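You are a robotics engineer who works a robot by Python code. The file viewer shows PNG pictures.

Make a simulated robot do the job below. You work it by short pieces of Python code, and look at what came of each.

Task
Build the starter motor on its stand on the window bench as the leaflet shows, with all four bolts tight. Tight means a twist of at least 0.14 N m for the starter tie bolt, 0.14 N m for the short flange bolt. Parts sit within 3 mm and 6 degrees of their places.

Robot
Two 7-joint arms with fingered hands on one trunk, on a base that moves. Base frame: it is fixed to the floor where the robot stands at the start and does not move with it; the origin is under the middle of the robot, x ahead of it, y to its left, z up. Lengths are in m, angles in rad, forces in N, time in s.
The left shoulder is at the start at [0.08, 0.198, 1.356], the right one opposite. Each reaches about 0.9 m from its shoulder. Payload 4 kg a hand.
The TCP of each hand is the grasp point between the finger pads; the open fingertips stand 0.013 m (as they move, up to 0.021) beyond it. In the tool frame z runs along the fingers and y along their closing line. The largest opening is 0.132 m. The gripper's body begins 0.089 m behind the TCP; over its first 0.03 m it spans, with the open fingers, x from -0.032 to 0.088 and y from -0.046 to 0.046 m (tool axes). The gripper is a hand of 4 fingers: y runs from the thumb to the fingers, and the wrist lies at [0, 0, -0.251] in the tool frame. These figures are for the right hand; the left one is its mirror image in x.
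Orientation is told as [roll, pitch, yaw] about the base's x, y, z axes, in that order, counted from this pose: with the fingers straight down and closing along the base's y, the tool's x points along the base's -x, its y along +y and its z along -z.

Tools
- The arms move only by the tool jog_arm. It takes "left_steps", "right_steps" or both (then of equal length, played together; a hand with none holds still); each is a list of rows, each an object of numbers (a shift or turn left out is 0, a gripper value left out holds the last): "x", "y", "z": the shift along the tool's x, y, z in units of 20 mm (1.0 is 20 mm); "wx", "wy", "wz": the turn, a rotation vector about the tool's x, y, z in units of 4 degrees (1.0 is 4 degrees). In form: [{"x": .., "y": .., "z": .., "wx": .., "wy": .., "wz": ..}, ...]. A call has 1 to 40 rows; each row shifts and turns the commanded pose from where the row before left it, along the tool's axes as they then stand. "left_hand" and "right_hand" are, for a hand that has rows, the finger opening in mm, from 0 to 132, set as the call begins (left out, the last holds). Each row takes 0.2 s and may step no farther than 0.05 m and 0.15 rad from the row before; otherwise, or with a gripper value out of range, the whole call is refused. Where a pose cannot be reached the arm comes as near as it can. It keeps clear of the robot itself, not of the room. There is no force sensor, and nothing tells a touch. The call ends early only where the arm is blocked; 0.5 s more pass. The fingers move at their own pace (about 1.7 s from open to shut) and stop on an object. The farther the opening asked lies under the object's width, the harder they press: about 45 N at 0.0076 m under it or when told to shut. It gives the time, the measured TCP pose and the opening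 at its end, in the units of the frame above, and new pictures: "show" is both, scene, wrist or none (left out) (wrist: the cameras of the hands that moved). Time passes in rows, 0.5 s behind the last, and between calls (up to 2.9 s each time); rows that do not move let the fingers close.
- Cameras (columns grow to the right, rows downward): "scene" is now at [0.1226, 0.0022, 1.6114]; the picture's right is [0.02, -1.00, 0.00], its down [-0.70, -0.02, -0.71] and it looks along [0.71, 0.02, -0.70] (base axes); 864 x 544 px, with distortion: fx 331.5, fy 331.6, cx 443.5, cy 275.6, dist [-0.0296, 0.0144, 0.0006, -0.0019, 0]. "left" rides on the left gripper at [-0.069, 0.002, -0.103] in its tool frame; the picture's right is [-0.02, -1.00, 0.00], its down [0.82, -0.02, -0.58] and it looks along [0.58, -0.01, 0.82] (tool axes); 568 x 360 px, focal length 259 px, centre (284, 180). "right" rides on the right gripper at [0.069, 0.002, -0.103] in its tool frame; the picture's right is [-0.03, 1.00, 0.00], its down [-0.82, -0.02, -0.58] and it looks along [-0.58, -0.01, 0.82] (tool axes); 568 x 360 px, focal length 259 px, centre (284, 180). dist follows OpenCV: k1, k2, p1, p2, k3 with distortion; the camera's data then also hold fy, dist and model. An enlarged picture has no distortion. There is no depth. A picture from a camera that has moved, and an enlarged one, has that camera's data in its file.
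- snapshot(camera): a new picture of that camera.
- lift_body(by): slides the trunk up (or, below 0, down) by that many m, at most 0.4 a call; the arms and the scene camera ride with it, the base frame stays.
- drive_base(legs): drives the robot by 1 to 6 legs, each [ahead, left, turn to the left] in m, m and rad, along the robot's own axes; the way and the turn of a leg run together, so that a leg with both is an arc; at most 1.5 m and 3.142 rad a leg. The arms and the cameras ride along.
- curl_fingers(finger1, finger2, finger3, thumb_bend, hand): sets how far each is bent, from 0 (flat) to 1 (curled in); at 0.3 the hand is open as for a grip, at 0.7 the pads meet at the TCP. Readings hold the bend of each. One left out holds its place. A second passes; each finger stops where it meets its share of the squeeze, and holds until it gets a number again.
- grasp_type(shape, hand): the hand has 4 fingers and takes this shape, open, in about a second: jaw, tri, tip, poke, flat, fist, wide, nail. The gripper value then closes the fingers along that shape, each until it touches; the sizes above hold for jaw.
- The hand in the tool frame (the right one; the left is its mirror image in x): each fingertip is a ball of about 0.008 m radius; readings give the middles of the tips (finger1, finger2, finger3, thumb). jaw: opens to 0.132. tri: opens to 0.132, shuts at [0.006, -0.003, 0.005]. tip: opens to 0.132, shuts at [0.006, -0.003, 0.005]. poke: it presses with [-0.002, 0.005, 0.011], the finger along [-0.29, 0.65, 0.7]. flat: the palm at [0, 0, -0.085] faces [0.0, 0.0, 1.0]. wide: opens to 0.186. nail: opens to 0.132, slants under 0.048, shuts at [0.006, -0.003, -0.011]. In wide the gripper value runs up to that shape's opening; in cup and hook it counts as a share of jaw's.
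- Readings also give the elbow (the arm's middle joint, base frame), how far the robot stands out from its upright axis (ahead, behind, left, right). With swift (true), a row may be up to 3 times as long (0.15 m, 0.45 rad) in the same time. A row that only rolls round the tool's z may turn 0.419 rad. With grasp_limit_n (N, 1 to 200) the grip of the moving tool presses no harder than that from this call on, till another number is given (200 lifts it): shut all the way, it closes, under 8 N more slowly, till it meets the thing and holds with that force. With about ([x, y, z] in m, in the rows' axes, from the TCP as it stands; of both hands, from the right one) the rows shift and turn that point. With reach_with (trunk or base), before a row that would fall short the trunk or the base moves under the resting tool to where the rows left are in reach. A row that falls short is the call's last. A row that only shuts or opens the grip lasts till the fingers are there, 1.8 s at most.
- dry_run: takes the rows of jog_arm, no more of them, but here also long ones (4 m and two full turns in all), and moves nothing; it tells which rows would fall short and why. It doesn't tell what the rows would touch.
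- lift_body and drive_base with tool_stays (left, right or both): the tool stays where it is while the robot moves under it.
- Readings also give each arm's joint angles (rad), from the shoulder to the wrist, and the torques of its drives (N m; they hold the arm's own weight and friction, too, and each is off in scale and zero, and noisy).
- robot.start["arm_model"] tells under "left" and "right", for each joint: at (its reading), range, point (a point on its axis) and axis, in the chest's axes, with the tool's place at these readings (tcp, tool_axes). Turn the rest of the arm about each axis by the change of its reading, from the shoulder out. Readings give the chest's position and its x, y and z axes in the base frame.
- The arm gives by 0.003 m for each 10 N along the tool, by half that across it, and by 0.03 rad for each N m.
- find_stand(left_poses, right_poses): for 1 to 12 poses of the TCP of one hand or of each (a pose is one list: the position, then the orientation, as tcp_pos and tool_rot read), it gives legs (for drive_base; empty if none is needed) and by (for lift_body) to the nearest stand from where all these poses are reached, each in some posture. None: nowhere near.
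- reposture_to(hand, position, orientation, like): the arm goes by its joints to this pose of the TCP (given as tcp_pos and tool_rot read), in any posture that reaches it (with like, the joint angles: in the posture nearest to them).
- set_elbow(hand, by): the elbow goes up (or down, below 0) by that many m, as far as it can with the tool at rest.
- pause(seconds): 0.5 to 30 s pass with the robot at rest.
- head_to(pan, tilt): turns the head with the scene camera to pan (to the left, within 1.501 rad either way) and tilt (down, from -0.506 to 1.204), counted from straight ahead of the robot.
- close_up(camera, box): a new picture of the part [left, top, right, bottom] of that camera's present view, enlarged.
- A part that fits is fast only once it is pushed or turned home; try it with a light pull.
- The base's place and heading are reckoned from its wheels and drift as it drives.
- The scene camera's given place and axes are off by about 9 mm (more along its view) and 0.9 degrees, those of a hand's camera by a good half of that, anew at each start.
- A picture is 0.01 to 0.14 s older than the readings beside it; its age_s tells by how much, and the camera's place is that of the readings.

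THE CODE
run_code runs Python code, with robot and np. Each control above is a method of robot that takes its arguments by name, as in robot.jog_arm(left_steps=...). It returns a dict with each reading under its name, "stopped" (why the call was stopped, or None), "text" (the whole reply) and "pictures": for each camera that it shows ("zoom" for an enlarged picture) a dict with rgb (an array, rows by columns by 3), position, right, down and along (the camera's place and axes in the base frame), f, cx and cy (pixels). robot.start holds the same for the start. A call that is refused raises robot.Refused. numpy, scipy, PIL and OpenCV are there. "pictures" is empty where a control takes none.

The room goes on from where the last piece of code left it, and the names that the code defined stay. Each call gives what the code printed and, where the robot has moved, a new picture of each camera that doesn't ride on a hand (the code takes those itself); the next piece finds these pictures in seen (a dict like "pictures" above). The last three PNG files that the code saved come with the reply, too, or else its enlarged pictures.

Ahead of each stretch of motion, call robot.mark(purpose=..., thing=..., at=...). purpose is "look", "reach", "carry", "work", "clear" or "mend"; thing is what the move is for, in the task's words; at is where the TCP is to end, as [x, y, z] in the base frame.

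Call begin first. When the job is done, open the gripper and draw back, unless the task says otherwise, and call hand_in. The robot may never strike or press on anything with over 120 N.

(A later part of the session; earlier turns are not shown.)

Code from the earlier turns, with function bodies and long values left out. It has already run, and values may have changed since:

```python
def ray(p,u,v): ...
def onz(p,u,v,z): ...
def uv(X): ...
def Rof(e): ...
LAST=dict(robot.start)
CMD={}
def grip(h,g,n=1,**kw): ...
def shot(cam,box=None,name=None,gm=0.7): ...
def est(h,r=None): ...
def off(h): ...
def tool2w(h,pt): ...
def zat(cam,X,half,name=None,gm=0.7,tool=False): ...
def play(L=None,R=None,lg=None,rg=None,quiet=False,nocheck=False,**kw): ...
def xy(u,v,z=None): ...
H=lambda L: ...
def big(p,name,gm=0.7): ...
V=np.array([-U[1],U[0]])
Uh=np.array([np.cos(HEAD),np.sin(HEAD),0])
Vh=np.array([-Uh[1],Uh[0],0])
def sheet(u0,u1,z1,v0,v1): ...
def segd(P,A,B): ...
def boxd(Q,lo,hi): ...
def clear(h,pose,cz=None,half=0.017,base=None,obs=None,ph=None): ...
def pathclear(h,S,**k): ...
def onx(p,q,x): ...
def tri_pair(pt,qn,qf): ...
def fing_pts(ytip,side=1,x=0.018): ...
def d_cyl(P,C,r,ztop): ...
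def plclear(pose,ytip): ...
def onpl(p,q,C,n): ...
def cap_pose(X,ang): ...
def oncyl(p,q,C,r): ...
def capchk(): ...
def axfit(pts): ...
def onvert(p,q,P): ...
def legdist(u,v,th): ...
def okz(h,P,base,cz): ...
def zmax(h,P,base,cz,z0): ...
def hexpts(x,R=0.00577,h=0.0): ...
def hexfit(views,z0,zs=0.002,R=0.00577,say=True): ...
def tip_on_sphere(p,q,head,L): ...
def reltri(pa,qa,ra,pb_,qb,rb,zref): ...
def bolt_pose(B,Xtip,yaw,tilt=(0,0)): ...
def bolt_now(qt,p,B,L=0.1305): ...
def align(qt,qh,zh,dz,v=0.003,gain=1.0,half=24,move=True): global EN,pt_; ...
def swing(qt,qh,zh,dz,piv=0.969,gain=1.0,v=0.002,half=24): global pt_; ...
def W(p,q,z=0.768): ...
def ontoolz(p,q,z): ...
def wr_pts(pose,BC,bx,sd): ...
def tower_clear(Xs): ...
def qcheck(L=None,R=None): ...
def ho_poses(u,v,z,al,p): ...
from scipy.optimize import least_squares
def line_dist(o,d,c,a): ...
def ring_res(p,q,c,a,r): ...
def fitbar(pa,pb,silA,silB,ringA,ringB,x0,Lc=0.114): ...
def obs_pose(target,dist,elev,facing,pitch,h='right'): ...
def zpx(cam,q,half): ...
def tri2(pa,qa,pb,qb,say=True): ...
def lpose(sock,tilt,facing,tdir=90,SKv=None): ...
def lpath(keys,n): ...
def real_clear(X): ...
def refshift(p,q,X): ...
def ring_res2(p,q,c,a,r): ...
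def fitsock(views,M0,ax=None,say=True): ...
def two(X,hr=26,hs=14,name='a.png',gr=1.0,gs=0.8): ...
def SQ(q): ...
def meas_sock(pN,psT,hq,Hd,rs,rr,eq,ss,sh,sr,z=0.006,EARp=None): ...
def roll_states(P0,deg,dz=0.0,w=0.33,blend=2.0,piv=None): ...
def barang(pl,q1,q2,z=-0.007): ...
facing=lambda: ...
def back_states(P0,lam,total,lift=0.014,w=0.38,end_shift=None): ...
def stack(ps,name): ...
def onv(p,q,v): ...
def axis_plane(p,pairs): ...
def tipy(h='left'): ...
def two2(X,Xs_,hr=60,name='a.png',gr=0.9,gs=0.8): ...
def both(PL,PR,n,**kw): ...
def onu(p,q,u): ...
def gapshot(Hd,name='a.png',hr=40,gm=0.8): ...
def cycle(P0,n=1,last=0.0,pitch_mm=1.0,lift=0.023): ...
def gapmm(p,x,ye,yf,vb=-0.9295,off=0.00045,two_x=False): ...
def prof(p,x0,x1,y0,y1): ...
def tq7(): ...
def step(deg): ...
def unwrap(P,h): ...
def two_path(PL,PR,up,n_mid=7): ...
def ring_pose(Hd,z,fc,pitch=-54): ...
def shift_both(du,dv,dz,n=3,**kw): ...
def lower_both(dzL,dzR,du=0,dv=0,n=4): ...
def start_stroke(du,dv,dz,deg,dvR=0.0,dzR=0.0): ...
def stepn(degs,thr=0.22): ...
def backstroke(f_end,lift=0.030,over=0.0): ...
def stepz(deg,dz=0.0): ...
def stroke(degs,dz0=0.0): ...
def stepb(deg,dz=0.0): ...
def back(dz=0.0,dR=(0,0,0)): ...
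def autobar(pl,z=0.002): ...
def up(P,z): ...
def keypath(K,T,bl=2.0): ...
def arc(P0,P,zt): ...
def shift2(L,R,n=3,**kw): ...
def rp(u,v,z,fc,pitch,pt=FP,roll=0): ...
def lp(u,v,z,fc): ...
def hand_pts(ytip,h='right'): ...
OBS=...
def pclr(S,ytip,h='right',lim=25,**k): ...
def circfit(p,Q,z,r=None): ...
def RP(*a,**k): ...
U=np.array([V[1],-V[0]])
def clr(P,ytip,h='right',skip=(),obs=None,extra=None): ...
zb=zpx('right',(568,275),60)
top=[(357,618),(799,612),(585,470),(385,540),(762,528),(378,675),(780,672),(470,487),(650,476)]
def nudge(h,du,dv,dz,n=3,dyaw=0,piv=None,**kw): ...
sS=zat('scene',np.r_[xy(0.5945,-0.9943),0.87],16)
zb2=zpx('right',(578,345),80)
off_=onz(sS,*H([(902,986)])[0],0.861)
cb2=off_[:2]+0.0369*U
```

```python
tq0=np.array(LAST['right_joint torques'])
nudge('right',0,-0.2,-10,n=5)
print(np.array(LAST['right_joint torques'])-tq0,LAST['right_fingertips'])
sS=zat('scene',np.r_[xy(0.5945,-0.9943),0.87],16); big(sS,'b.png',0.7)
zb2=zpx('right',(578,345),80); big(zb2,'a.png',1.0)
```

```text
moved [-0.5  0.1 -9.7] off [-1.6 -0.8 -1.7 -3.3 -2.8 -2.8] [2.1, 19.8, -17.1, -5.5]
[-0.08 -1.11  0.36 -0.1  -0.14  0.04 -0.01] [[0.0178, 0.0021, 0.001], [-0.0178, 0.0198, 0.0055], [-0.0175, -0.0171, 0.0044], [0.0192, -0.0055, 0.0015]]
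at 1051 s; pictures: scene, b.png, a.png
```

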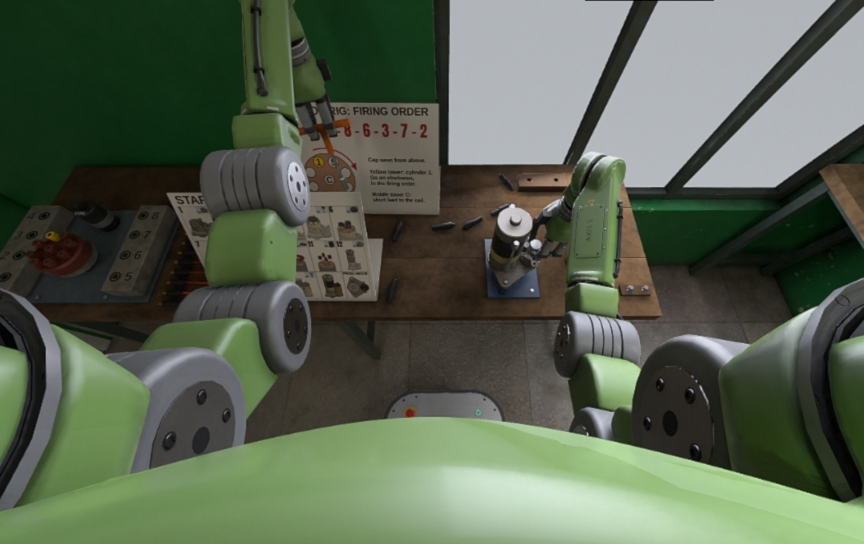

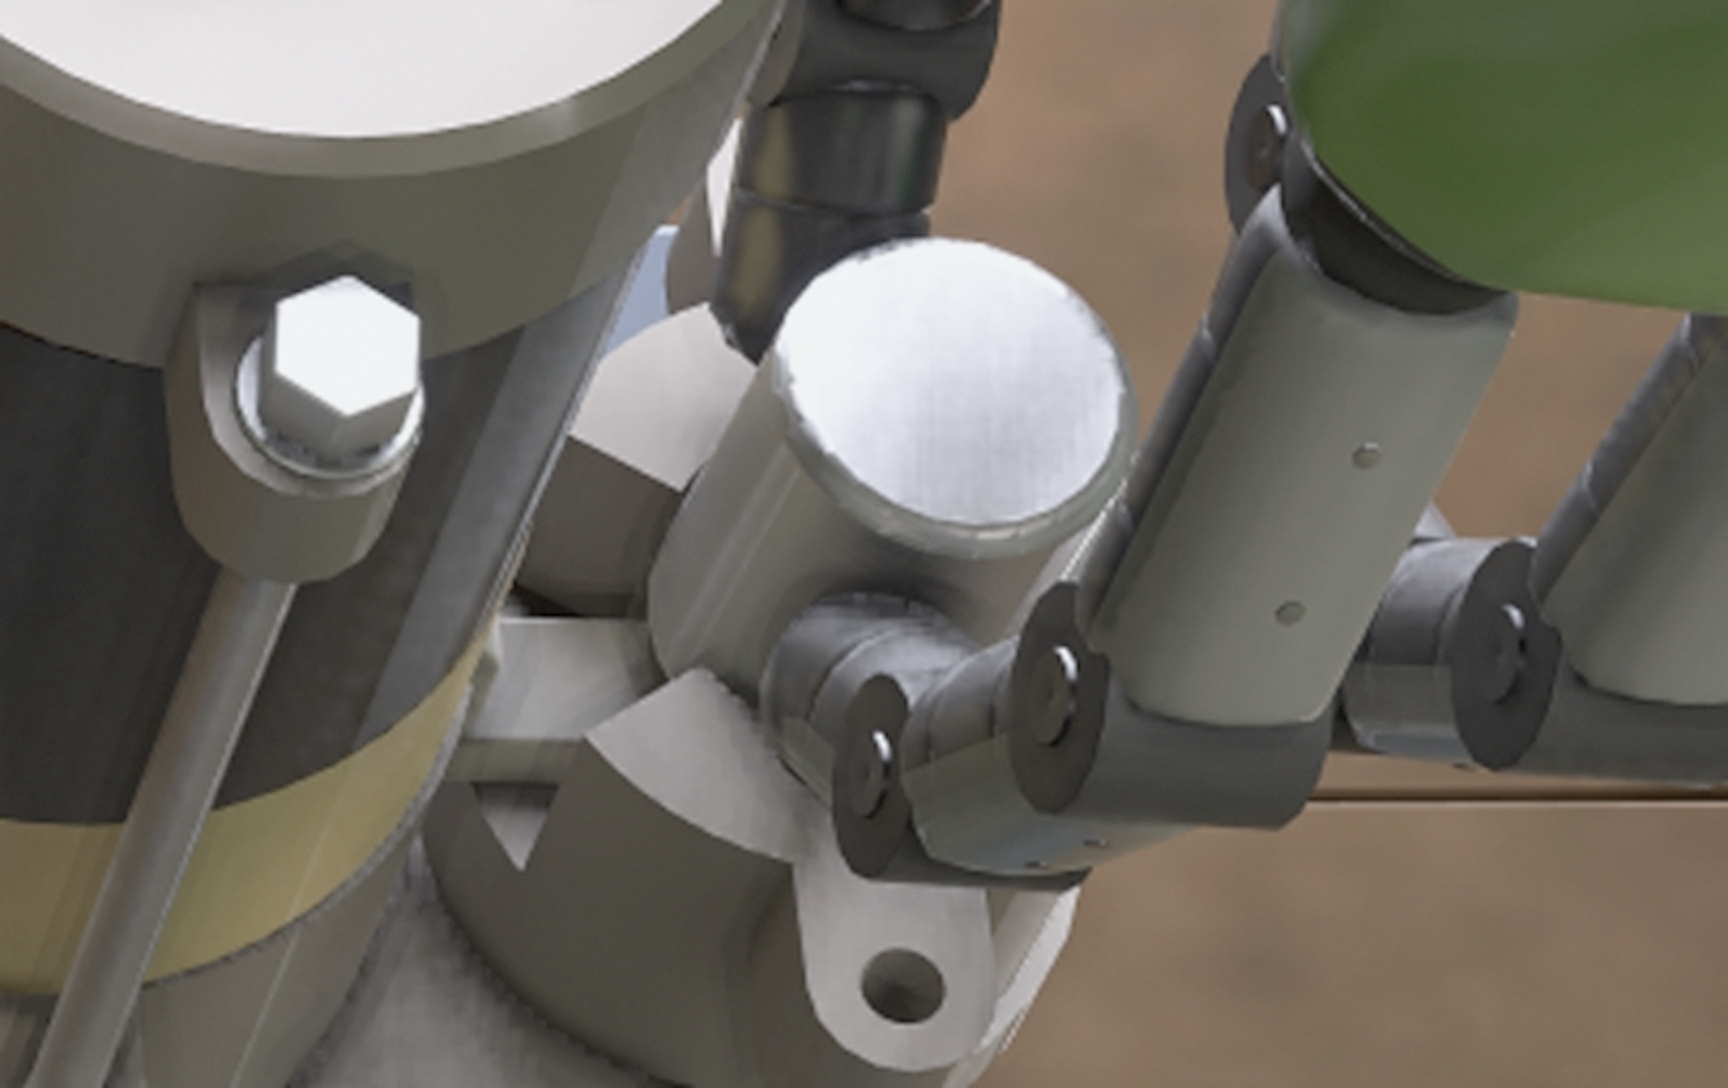

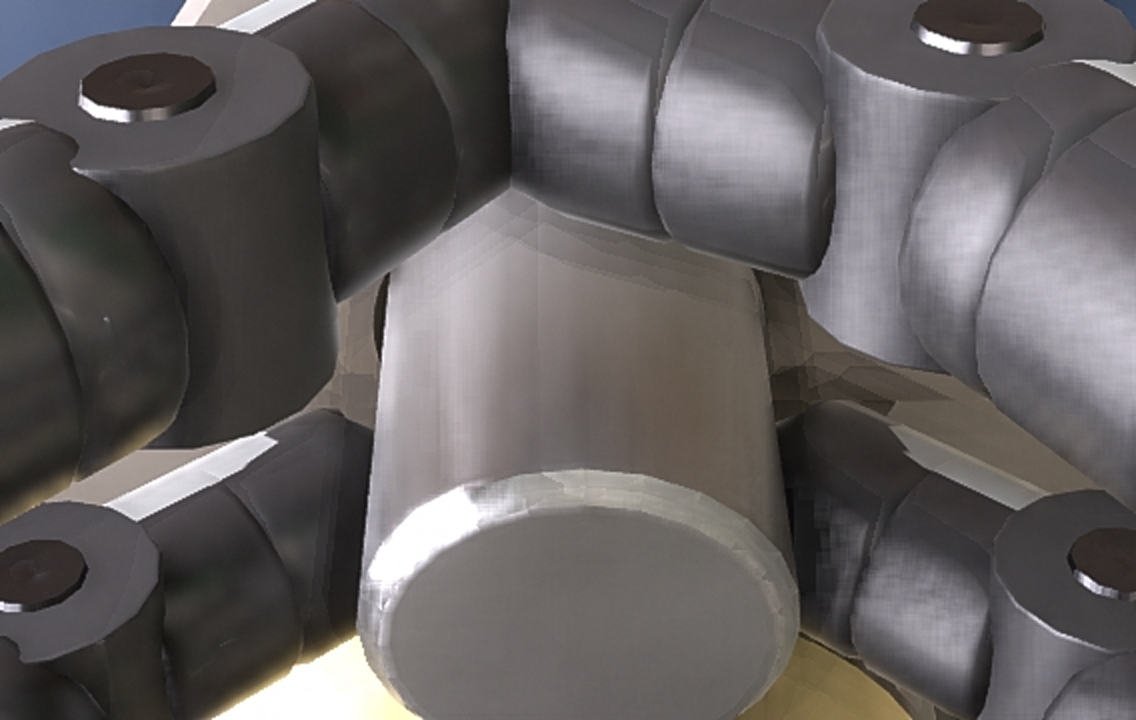

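```python
nudge('right',0.2,0,-3.2,n=2)
robot.mark(purpose='clear',thing='plunger',at=[float(x) for x in CMD['right'][:3]])
grip('right',40,n=2,quiet=True); print(LAST['right_fingertips'])
sS=zat('scene',np.r_[xy(0.5945,-0.9943),0.87],16); big(sS,'b.png',0.7)
zb2=zpx('right',(578,345),80); big(zb2,'a.png',1.0)
```

```text
moved [ 0.7  0.5 -2.7] off [-1.3 -0.2 -1.3 -4.4 -1.5 -3. ] [2.1, 19.8, -15.6, -5.5]
[[0.018, 0.0284, 0.0052], [-0.0183, 0.0274, 0.005], [-0.0182, -0.0289, 0.0051], [0.0185, -0.0285, 0.0049]]
at 1056 s; pictures: scene, b.png, a.png
```

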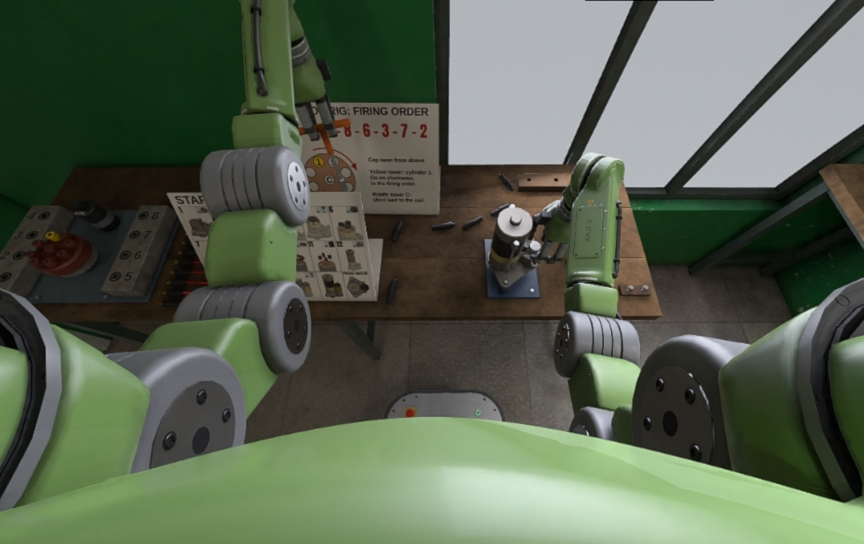

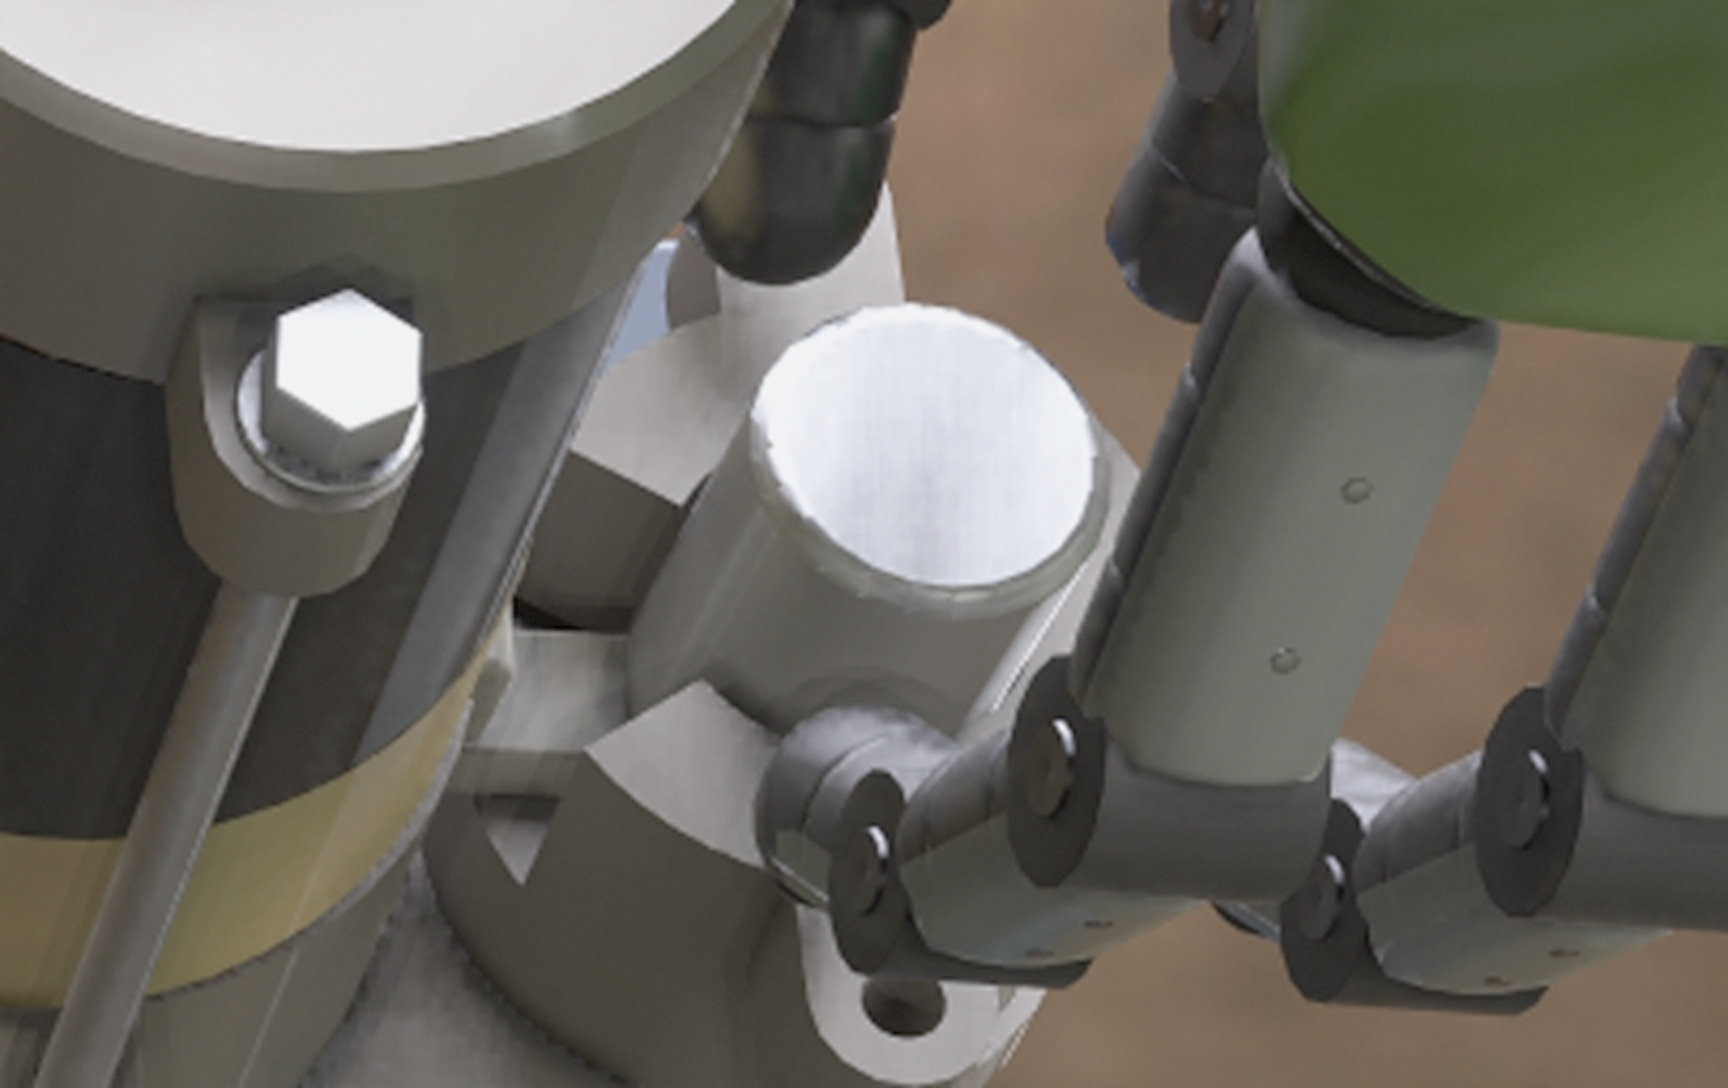

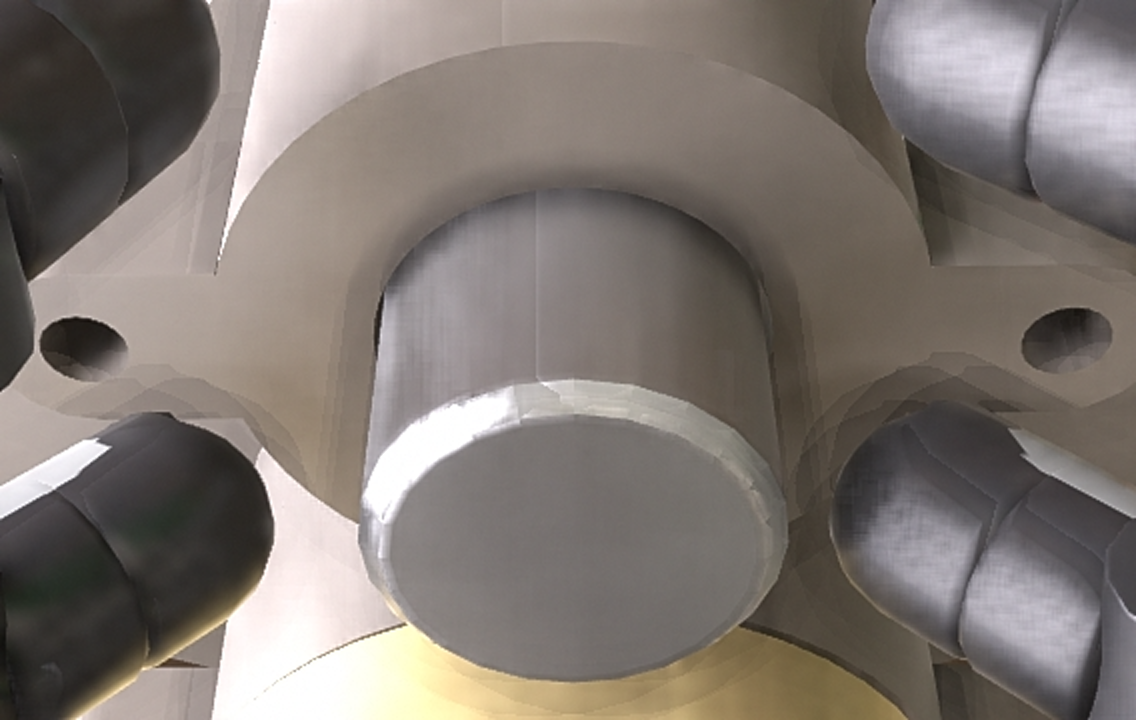

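```python
Q=[(359,540),(788,535),(600,379),(385,460),(750,455),(375,595),(770,592),(475,395),(665,392)]
for z in (0.880,0.883,0.886): c,e=circfit(zb2,Q,z); print('top',z,uv(c[:2]),round(c[2]*1000,2),round(e,2))
for z in (0.860,0.862,0.864):
    A=onz(zb2,*H([(84,348)])[0],z); B=onz(zb2,*H([(1066,340)])[0],z); print(z,uv((A+B)/2),np.linalg.norm(A-B),np.degrees(np.arctan2(*(uv(A-B)[:2][::-1]))))
cb2=onz(sS,*H([(903,1002)])[0],0.861)[:2]+0.0369*U
for z in (0.879,0.881,0.883):
    c2,e2=circfit(sS,[(750,420),(772,512),(840,582),(950,616),(1050,585),(1111,480)],z); print('scene top',z,np.round(uv(c2[:2]-cb2)*1000,1),round(c2[2]*1000,2))
sL=zat('scene',np.r_[xy(0.53,-0.42),0.82],60); big(sL,'a.png',0.8)
```

```text
top 0.88 [ 0.5956 -0.9937] 14.92 0.66
top 0.883 [ 0.5956 -0.9971] 14.39 0.63
top 0.886 [ 0.5956 -1.0005] 13.86 0.61
0.86 [ 0.5952 -0.9936  0.86  ] 0.0751988969993376 -0.8154289934075064
0.862 [ 0.5952 -0.9954  0.862 ] 0.0737552587922683 -0.8154289934075468
0.864 [ 0.5952 -0.9973  0.864 ] 0.07231162058519902 -0.8154289934075041
scene top 0.879 [ 2.7 -2.3] 14.3
scene top 0.881 [ 1.6 -1.6] 14.26
scene top 0.883 [ 0.5 -1. ] 14.22
at 1056 s; pictures: a.png
```

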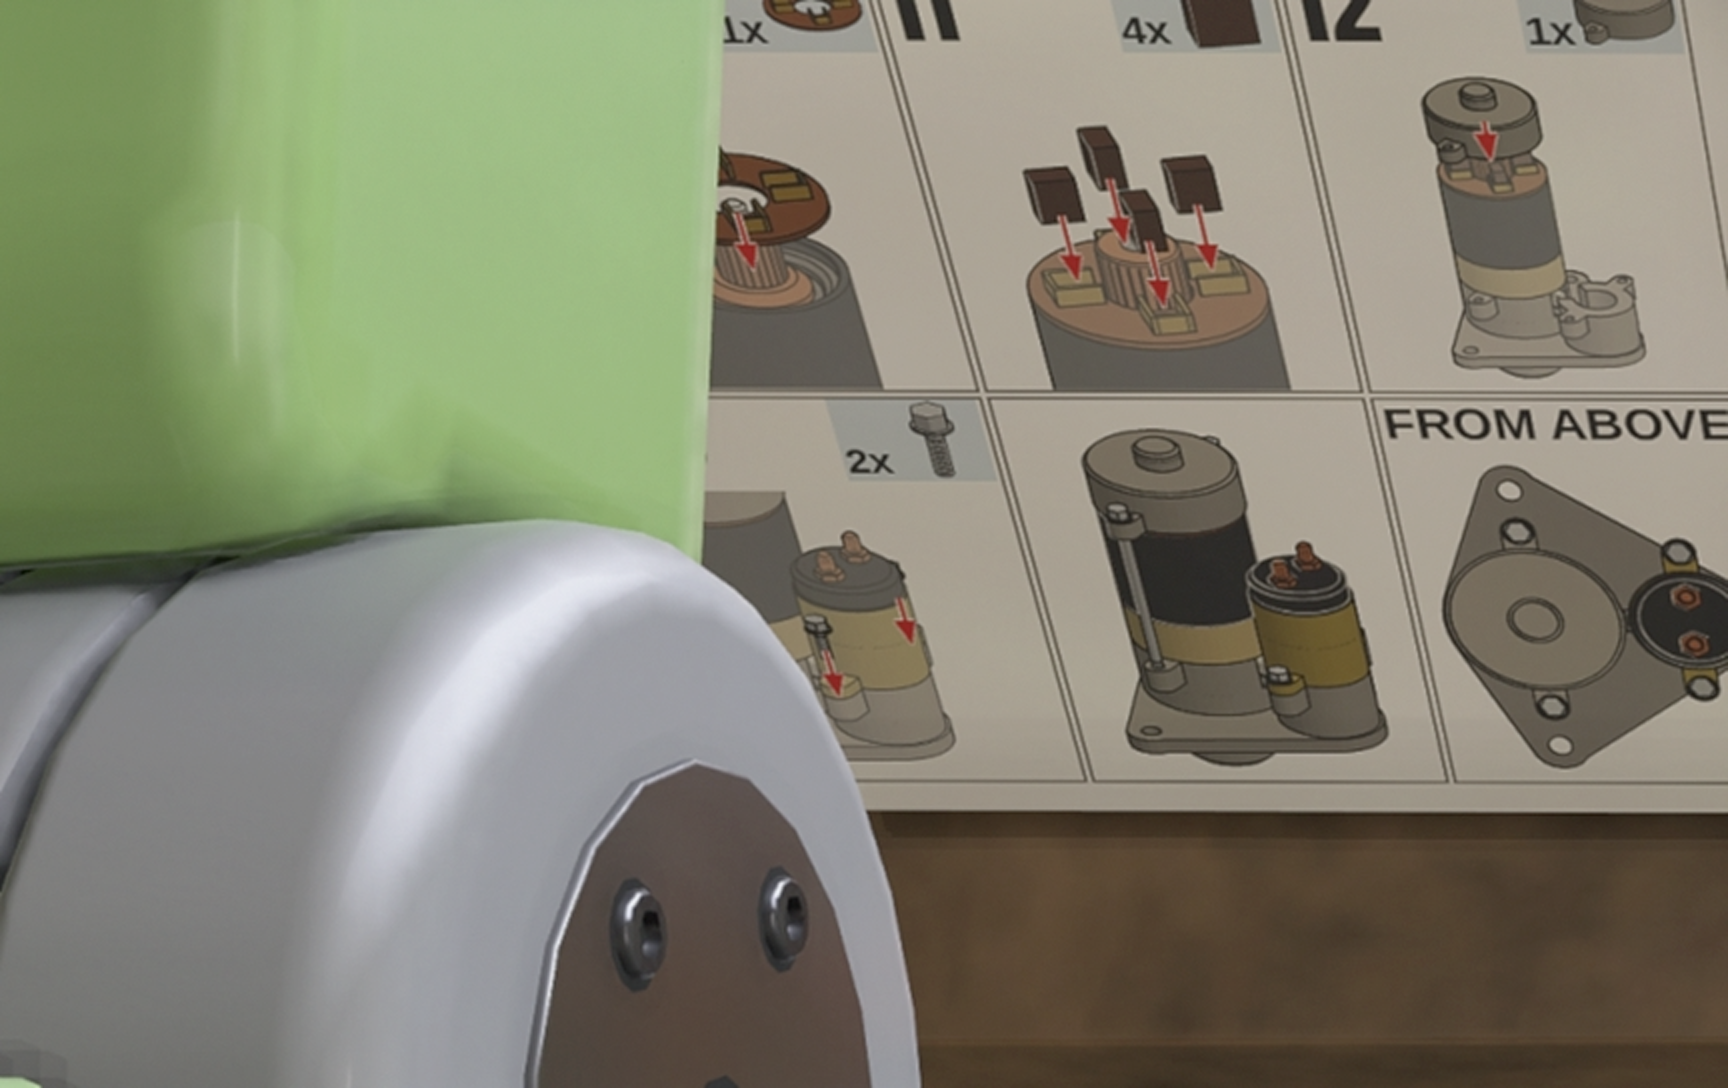

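```python
for z in (0.840,0.843,0.846,0.849):
    A=uv(onz(sS,*H([(570,632)])[0],z)); B=uv(onz(sS,*H([(530,750)])[0],z)); 
    C=uv(onz(zb,*H([(504,500)])[0],z+0.001)); D=uv(onz(zb,*H([(654,500)])[0],z+0.001))
    print(z,'scene mid u rel bore',round(((A[0]+B[0])/2-uv(cb2)[0])*1000,2),'w',round((A[0]-B[0])*1000,2),'v',round((A[1]-uv(cb2)[1])*1000,1),'| right mid',round(((C[0]+D[0])/2-0.5943)*1000,2),'w',round((C[0]-D[0])*1000,2))
for z in (0.843,0.846,0.849):
    c,e=circfit(sS,[(630,655),(631,685),(637,712)],z,r=0.0143); print(z,np.round(uv(c[:2]-cb2)*1000,1),e)
s2=zat('scene',np.r_[xy(0.5955,-0.978),0.848],8); big(s2,'a.png',0.6)
```

```text
0.84 scene mid u rel bore 2.23 w 11.04 v 17.3 | right mid -0.01 w 12.2
0.843 scene mid u rel bore 0.65 w 11.0 v 18.1 | right mid -0.08 w 11.97
0.846 scene mid u rel bore -0.93 w 10.96 v 19.0 | right mid -0.14 w 11.74
0.849 scene mid u rel bore -2.51 w 10.91 v 19.8 | right mid -0.2 w 11.5
0.843 [ 1.4 -0.7] 0.017906005578154083
0.846 [-0.2  0.2] 0.017174511002958706
0.849 [-1.8  1. ] 0.01644829686852506
at 1056 s; pictures: a.png
```

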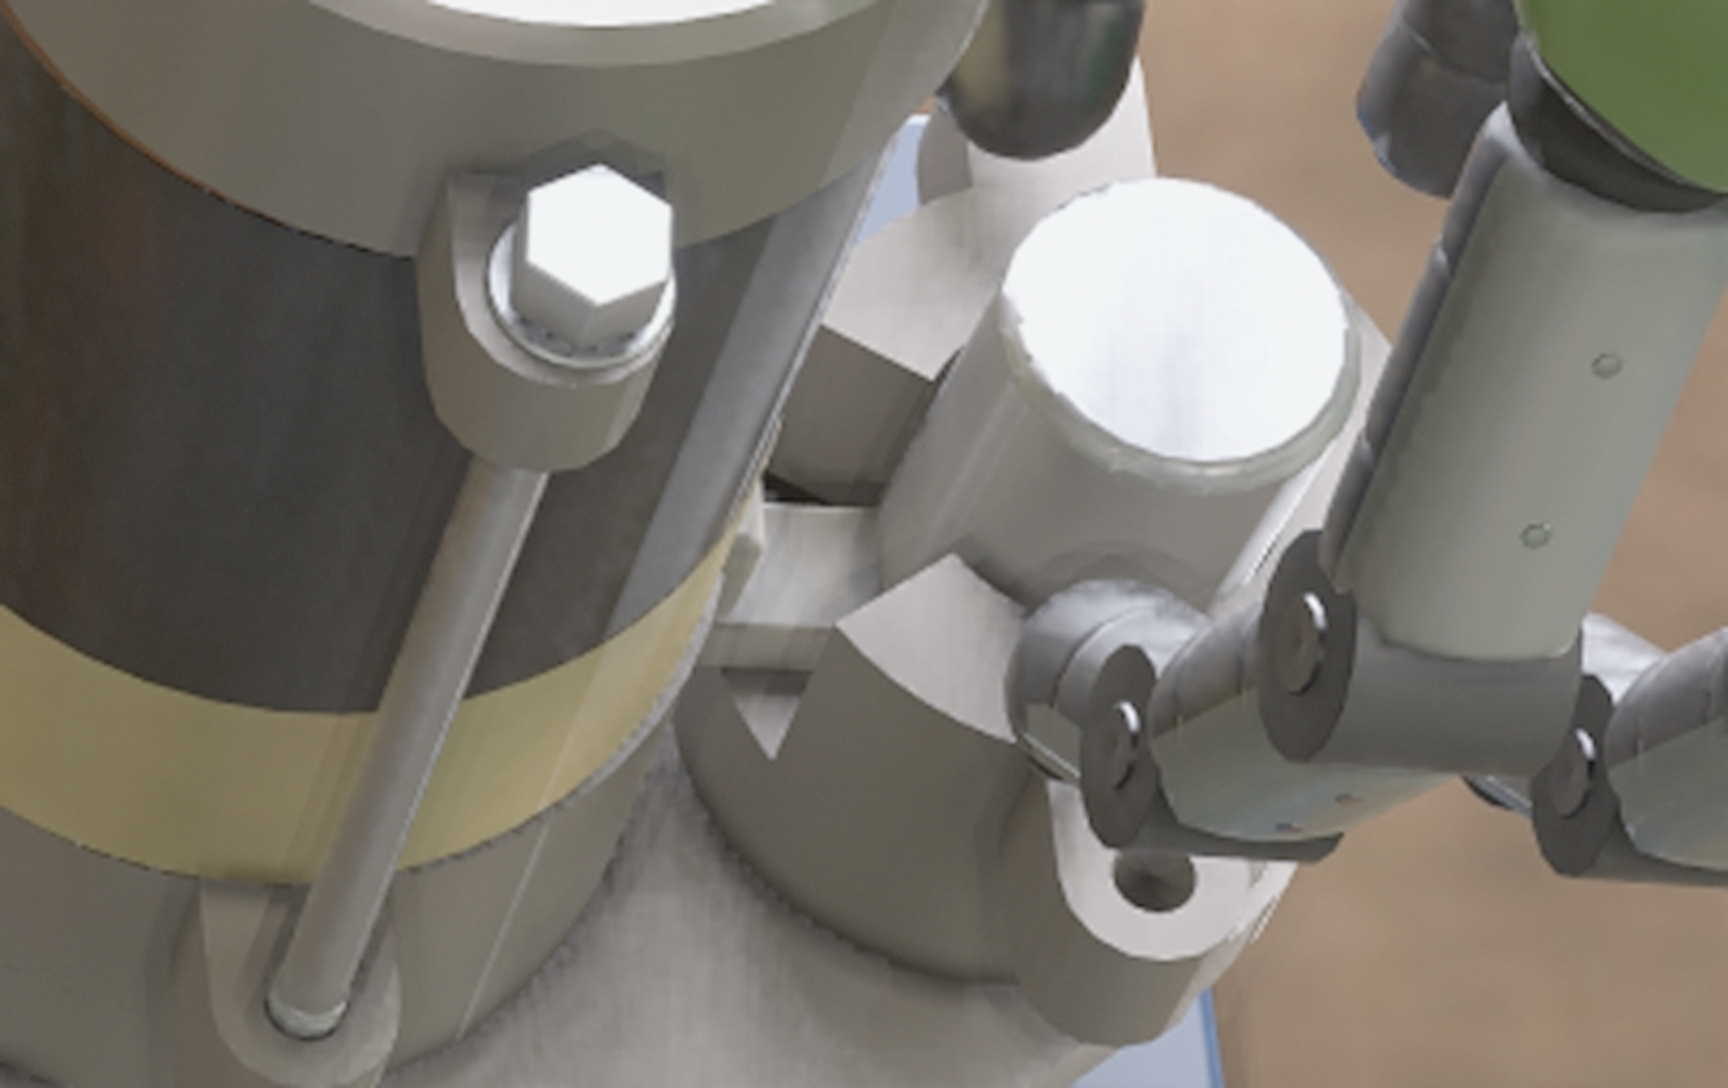

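```python
OBS['plunger']=(0.5952,-0.9955,0.0145,0.85,0.885)
R0=CMD['right']; TP=np.array([0,0,0.005]); PH=RP(0.624,-1.157,0.885,90,0,pt=TP)
a=R0.copy(); a[2]+=0.028; a[:3]+=-0.006*Vh
K=[R0,a,RP(0.605,-1.07,0.915,90,-5,pt=TP),PH]
S=keypath(K,[0,2,4.5,8],2.5); ok,t=qcheck(R=S); w=pclr(S,0.034); print(len(S),ok,t[:300],w,pclr(S[:3],0.029))
```

```text
11 True  {'tower': (7.5, 0), 'flange': (10.1, 0), 'fN': (7.7, 0), 'fF': (7.7, 0), 'plunger': (7.6, 0), 'sol': (22.8, 10)} {'tower': (7.5, 0), 'flange': (8.3, 0), 'fN': (8.3, 0), 'fF': (7.7, 0), 'plunger': (2.6, 1)}
at 1056 s; pictures: scene
```

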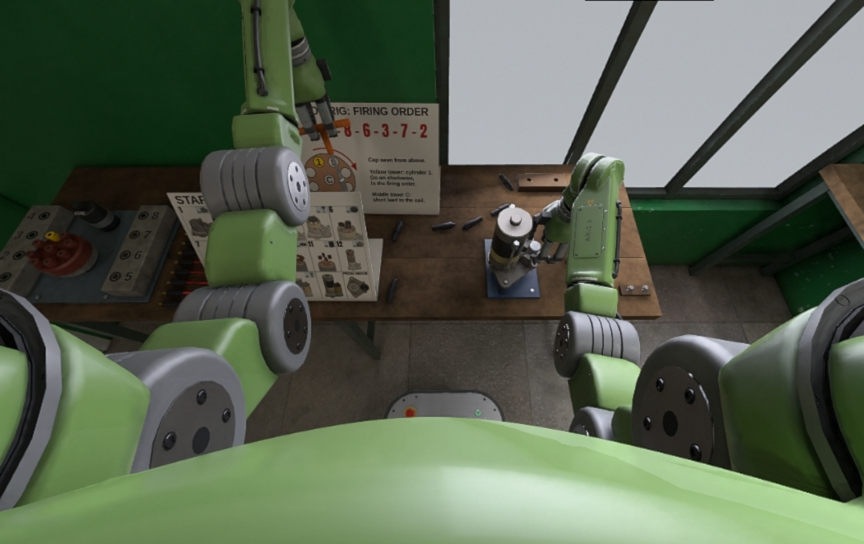

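```python
robot.mark(purpose='reach',thing='solenoid',at=[float(x) for x in PH[:3]])
play(R=S,L=np.array([CMD['left']]),rg=64,quiet=True)
print(uv(tool2w('right',TP)),tipy('right'))
z1=zat('right',np.r_[xy(0.624,-1.155),0.80],110); big(z1,'a.png',0.8)
sS=zat('scene',np.r_[xy(0.5945,-0.9943),0.87],16); big(sS,'b.png',0.7)
```

```text
[ 0.6225 -1.1564  0.8835] [40.2, 39.2, -40.0, -39.6]
at 1059 s; pictures: scene, a.png, b.png
```

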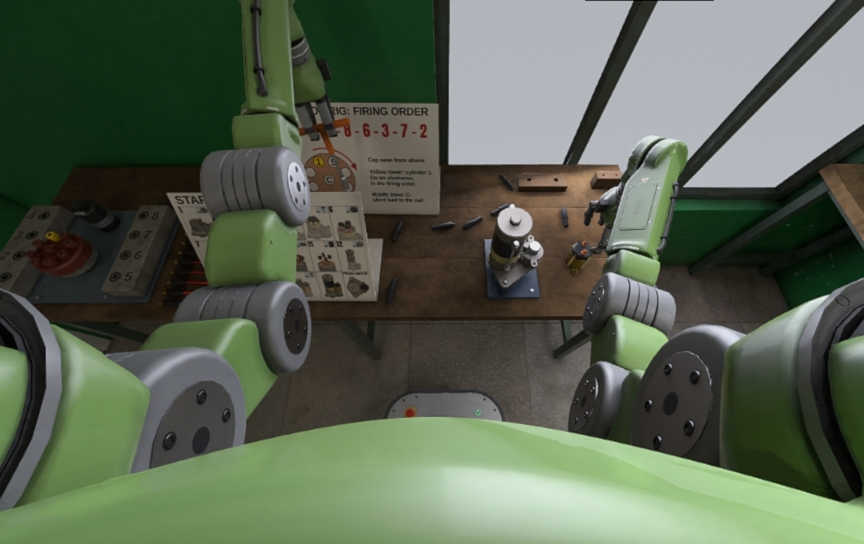

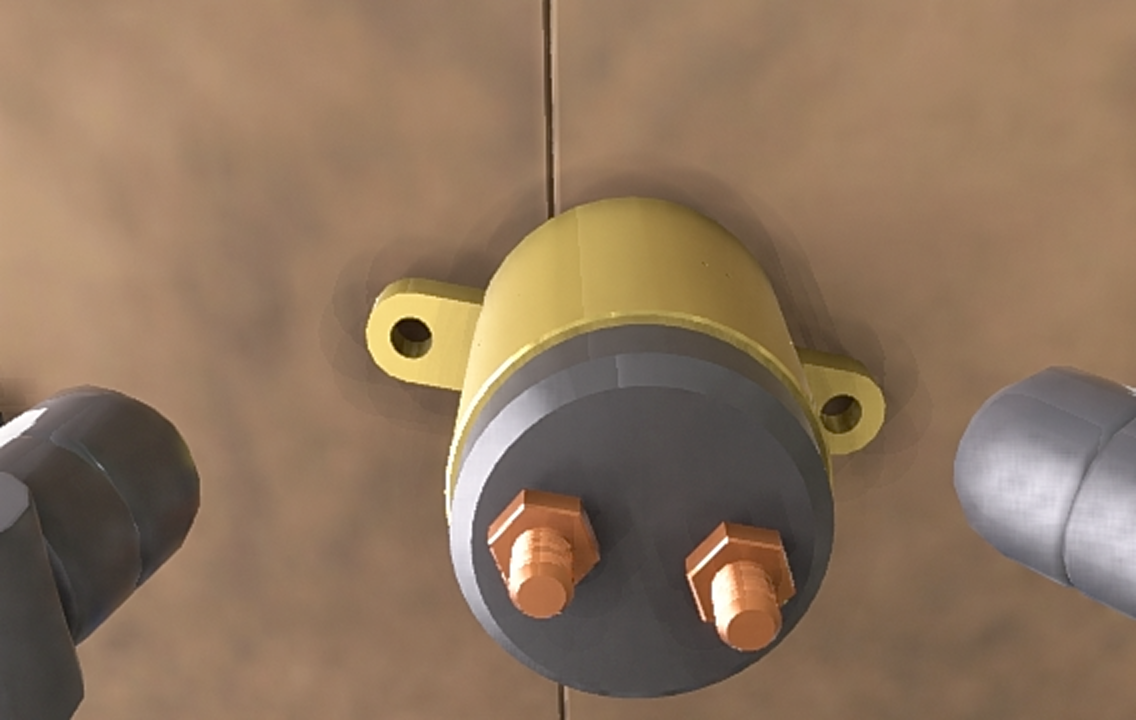

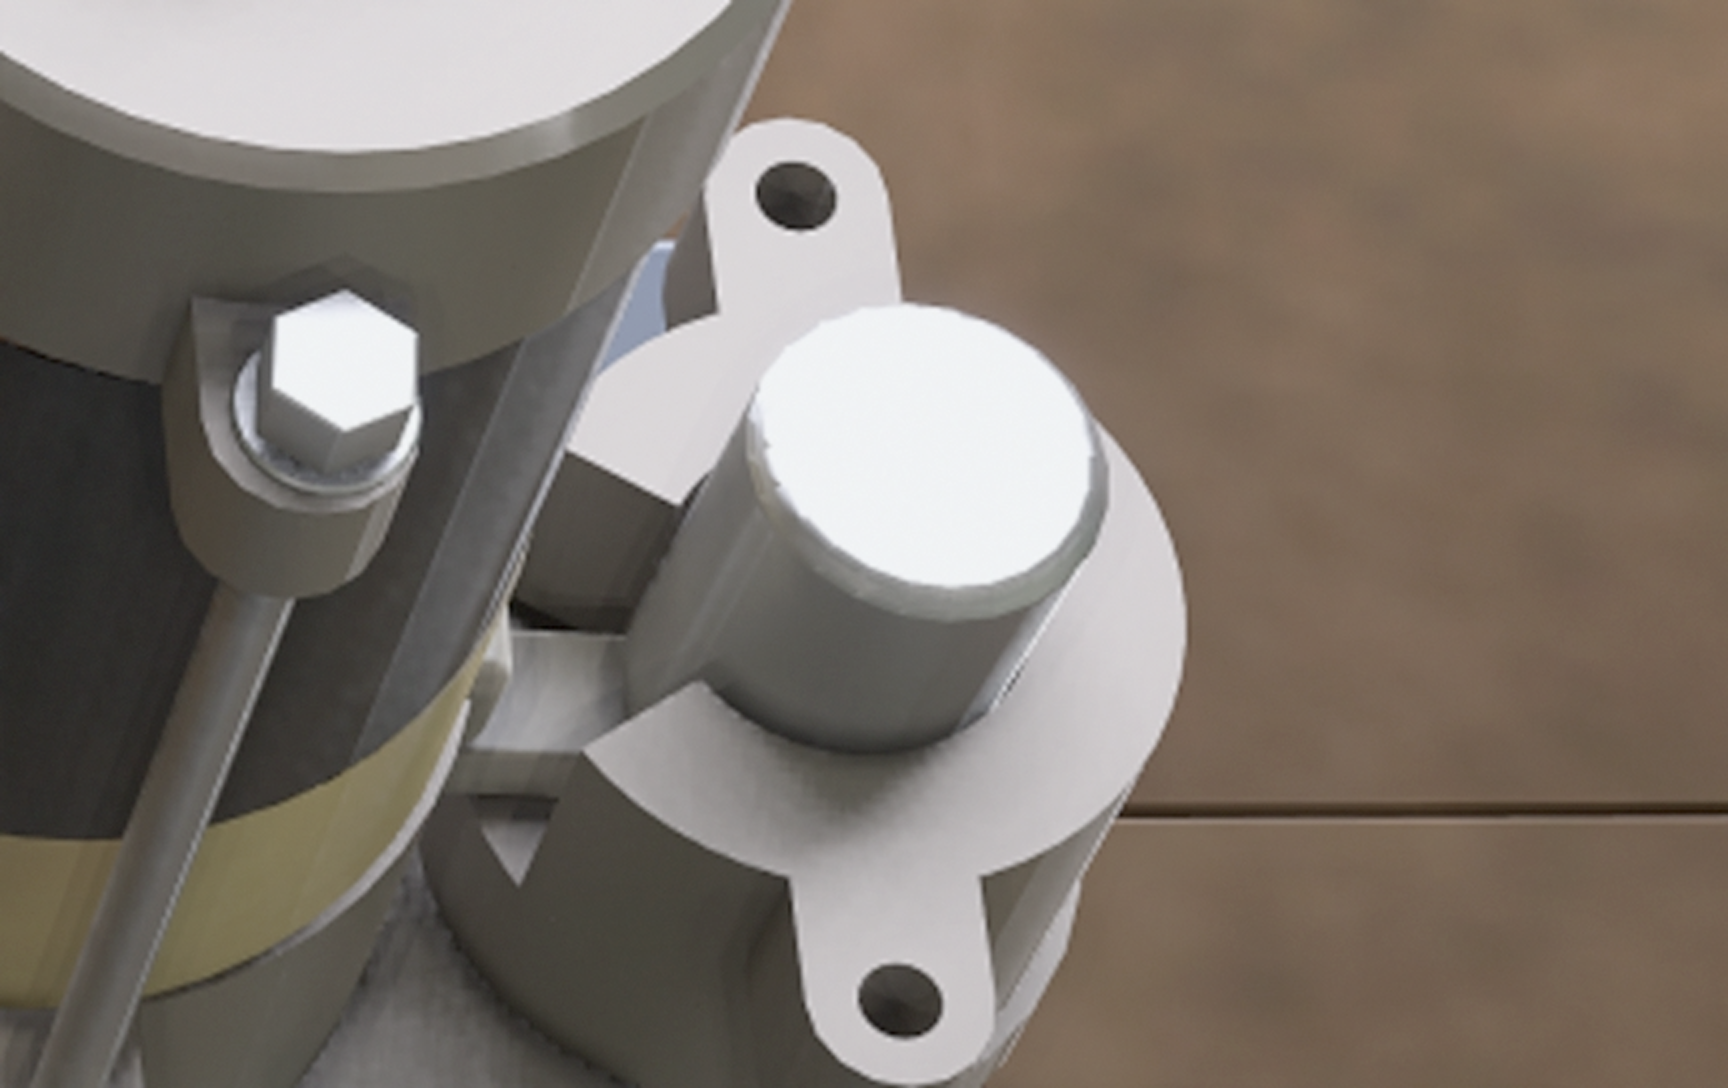

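```python
for z in (0.764,0.766,0.769):
    A=onz(z1,*H([(411,337)])[0],z); B=onz(z1,*H([(841,412)])[0],z); print(z,uv((A+B)/2),round(np.linalg.norm(A-B)*1000,2),round(np.degrees(np.arctan2(*(uv(A-B)[:2][::-1]))),2))
for z in (0.760,0.763): c,e=circfit(z1,[(630,197),(555,216),(485,290),(720,222),(780,295)],z); print('bottom',z,uv(c[:2]),round(c[2]*1000,2),round(e,2))
for z in (0.812,0.818,0.824): c,e=circfit(z1,[(630,313),(540,343),(470,415),(446,495),(720,325),(805,395)],z); print('brass top',z,uv(c[:2]),round(c[2]*1000,2),round(e,2))
for z in (0.825,0.830,0.835): c,e=circfit(z1,[(630,352),(530,388),(450,520),(490,630),(640,697),(790,630),(834,520),(750,385)],z); print('cap',z,uv(c[:2]),round(c[2]*1000,2),round(e,2))
for z in (0.845,0.85,0.855):
    A=onz(z1,*H([(543,596)])[0],z); B=onz(z1,*H([(750,628)])[0],z); print('term',z,uv((A+B)/2),round(np.linalg.norm(A-B)*1000,2),round(np.degrees(np.arctan2(*(uv(A-B)[:2][::-1]))),2))
s2=zat('scene',np.r_[xy(0.62,-1.152),0.80],24); big(s2,'a.png',0.7)
```

```text
0.764 [ 0.6144 -1.1394  0.764 ] 75.21 -11.34
0.766 [ 0.6145 -1.1401  0.766 ] 74.53 -11.34
0.769 [ 0.6146 -1.1412  0.769 ] 73.52 -11.34
bottom 0.76 [ 0.6143 -1.1398] 27.79 0.08
bottom 0.763 [ 0.6144 -1.1409] 27.42 0.08
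brass top 0.812 [ 0.6143 -1.1379] 27.52 0.21
brass top 0.818 [ 0.6146 -1.1408] 26.57 0.21
brass top 0.824 [ 0.6148 -1.1437] 25.62 0.2
cap 0.825 [ 0.6147 -1.1392] 25.49 0.48
cap 0.83 [ 0.6149 -1.1418] 24.7 0.46
cap 0.835 [ 0.6151 -1.1443] 23.91 0.45
term 0.845 [ 0.6147 -1.1396  0.845 ] 25.78 -11.17
term 0.85 [ 0.615  -1.1425  0.85  ] 24.87 -11.17
term 0.855 [ 0.6152 -1.1454  0.855 ] 23.95 -11.17
at 1059 s; pictures: a.png
```

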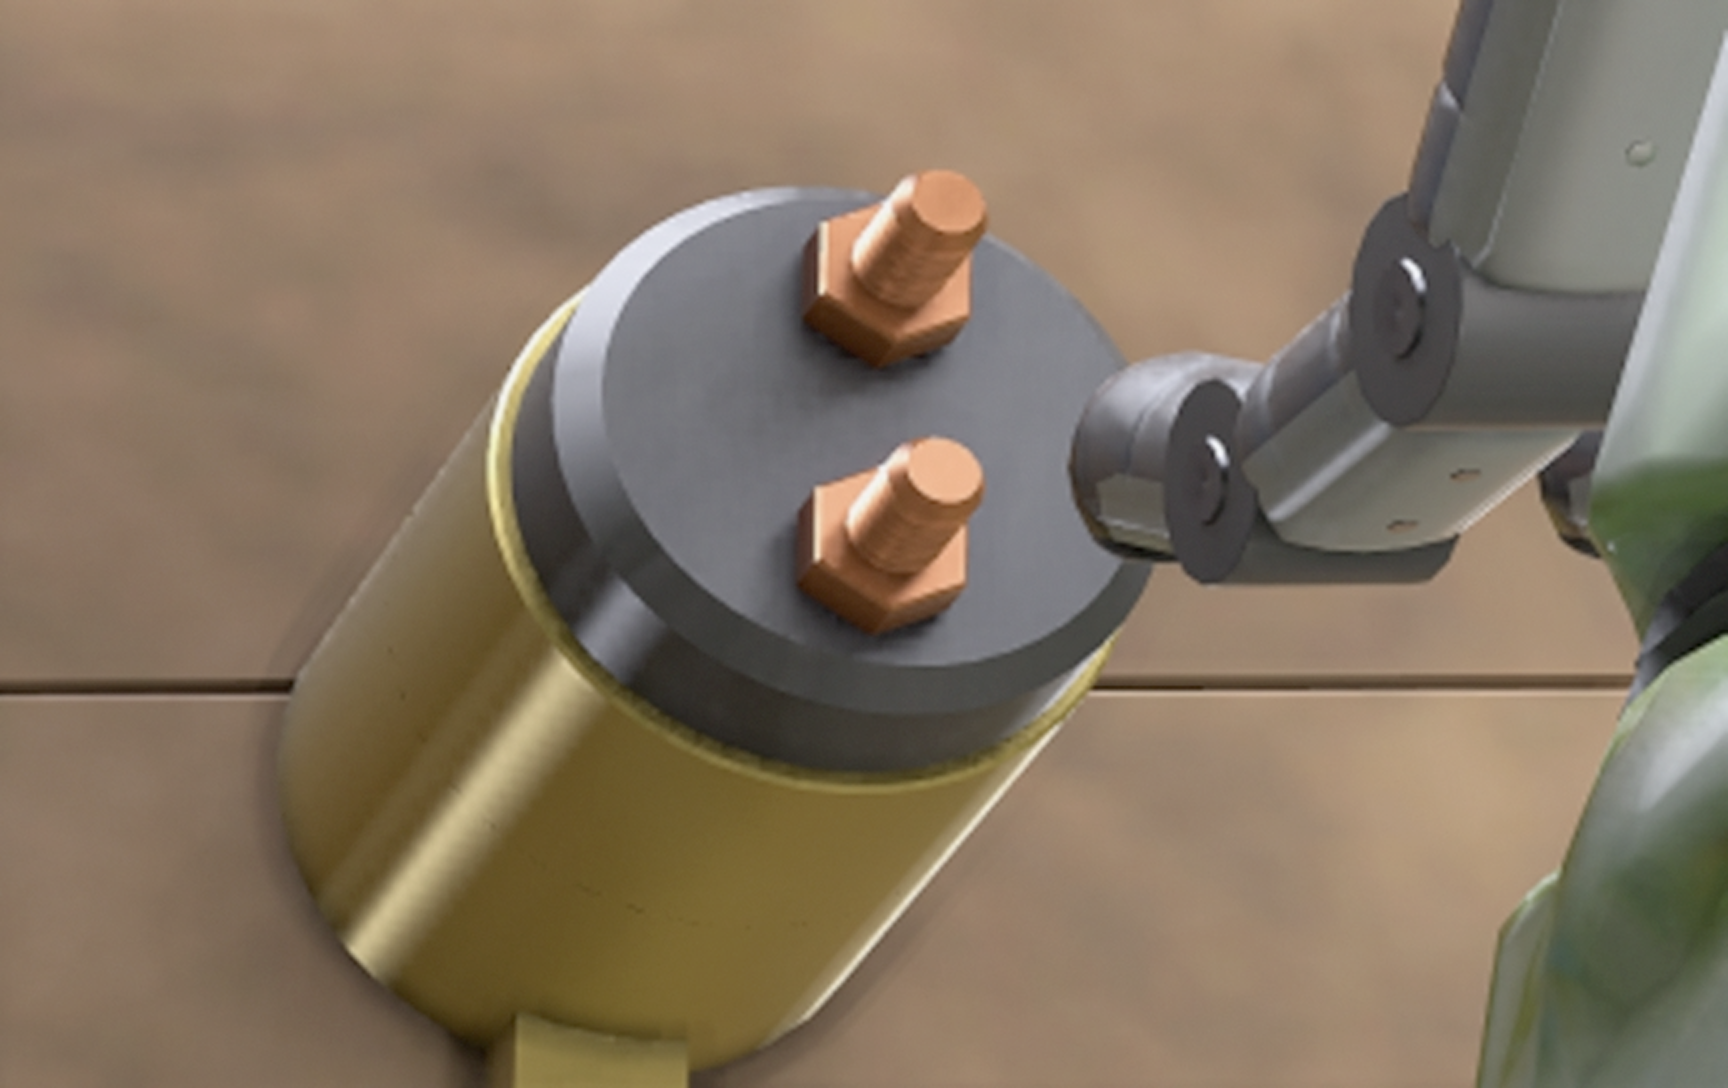

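```python
OBS['sol']=(0.6146,-1.1412,0.027,0.76,0.832); OBS['term']=(0.6146,-1.1412,0.017,0.76,0.848)
o=off('right'); PG=RP(0.6146,-1.1412,0.809,79.3,-4,pt=TP); PG[:3]-=o[:3]*0.7
K=[CMD['right'],PG+[0,0,0.045,0,0,0],PG]; S=keypath(K,[0,2.3,5.8],2.0); print(pclr(S,0.04))
play(R=S,L=np.array([CMD['left']]),quiet=True)
print(uv(tool2w('right',TP)),tipy('right'))
z1=shot('right'); big(z1,'a.png',0.8)
```

```text
{'term': (16.5, 3), 'sol': (6.8, 5)}
[ 0.6153 -1.1417  0.8089] [40.2, 39.2, -40.0, -39.6]
at 1061 s; pictures: scene, a.png
```

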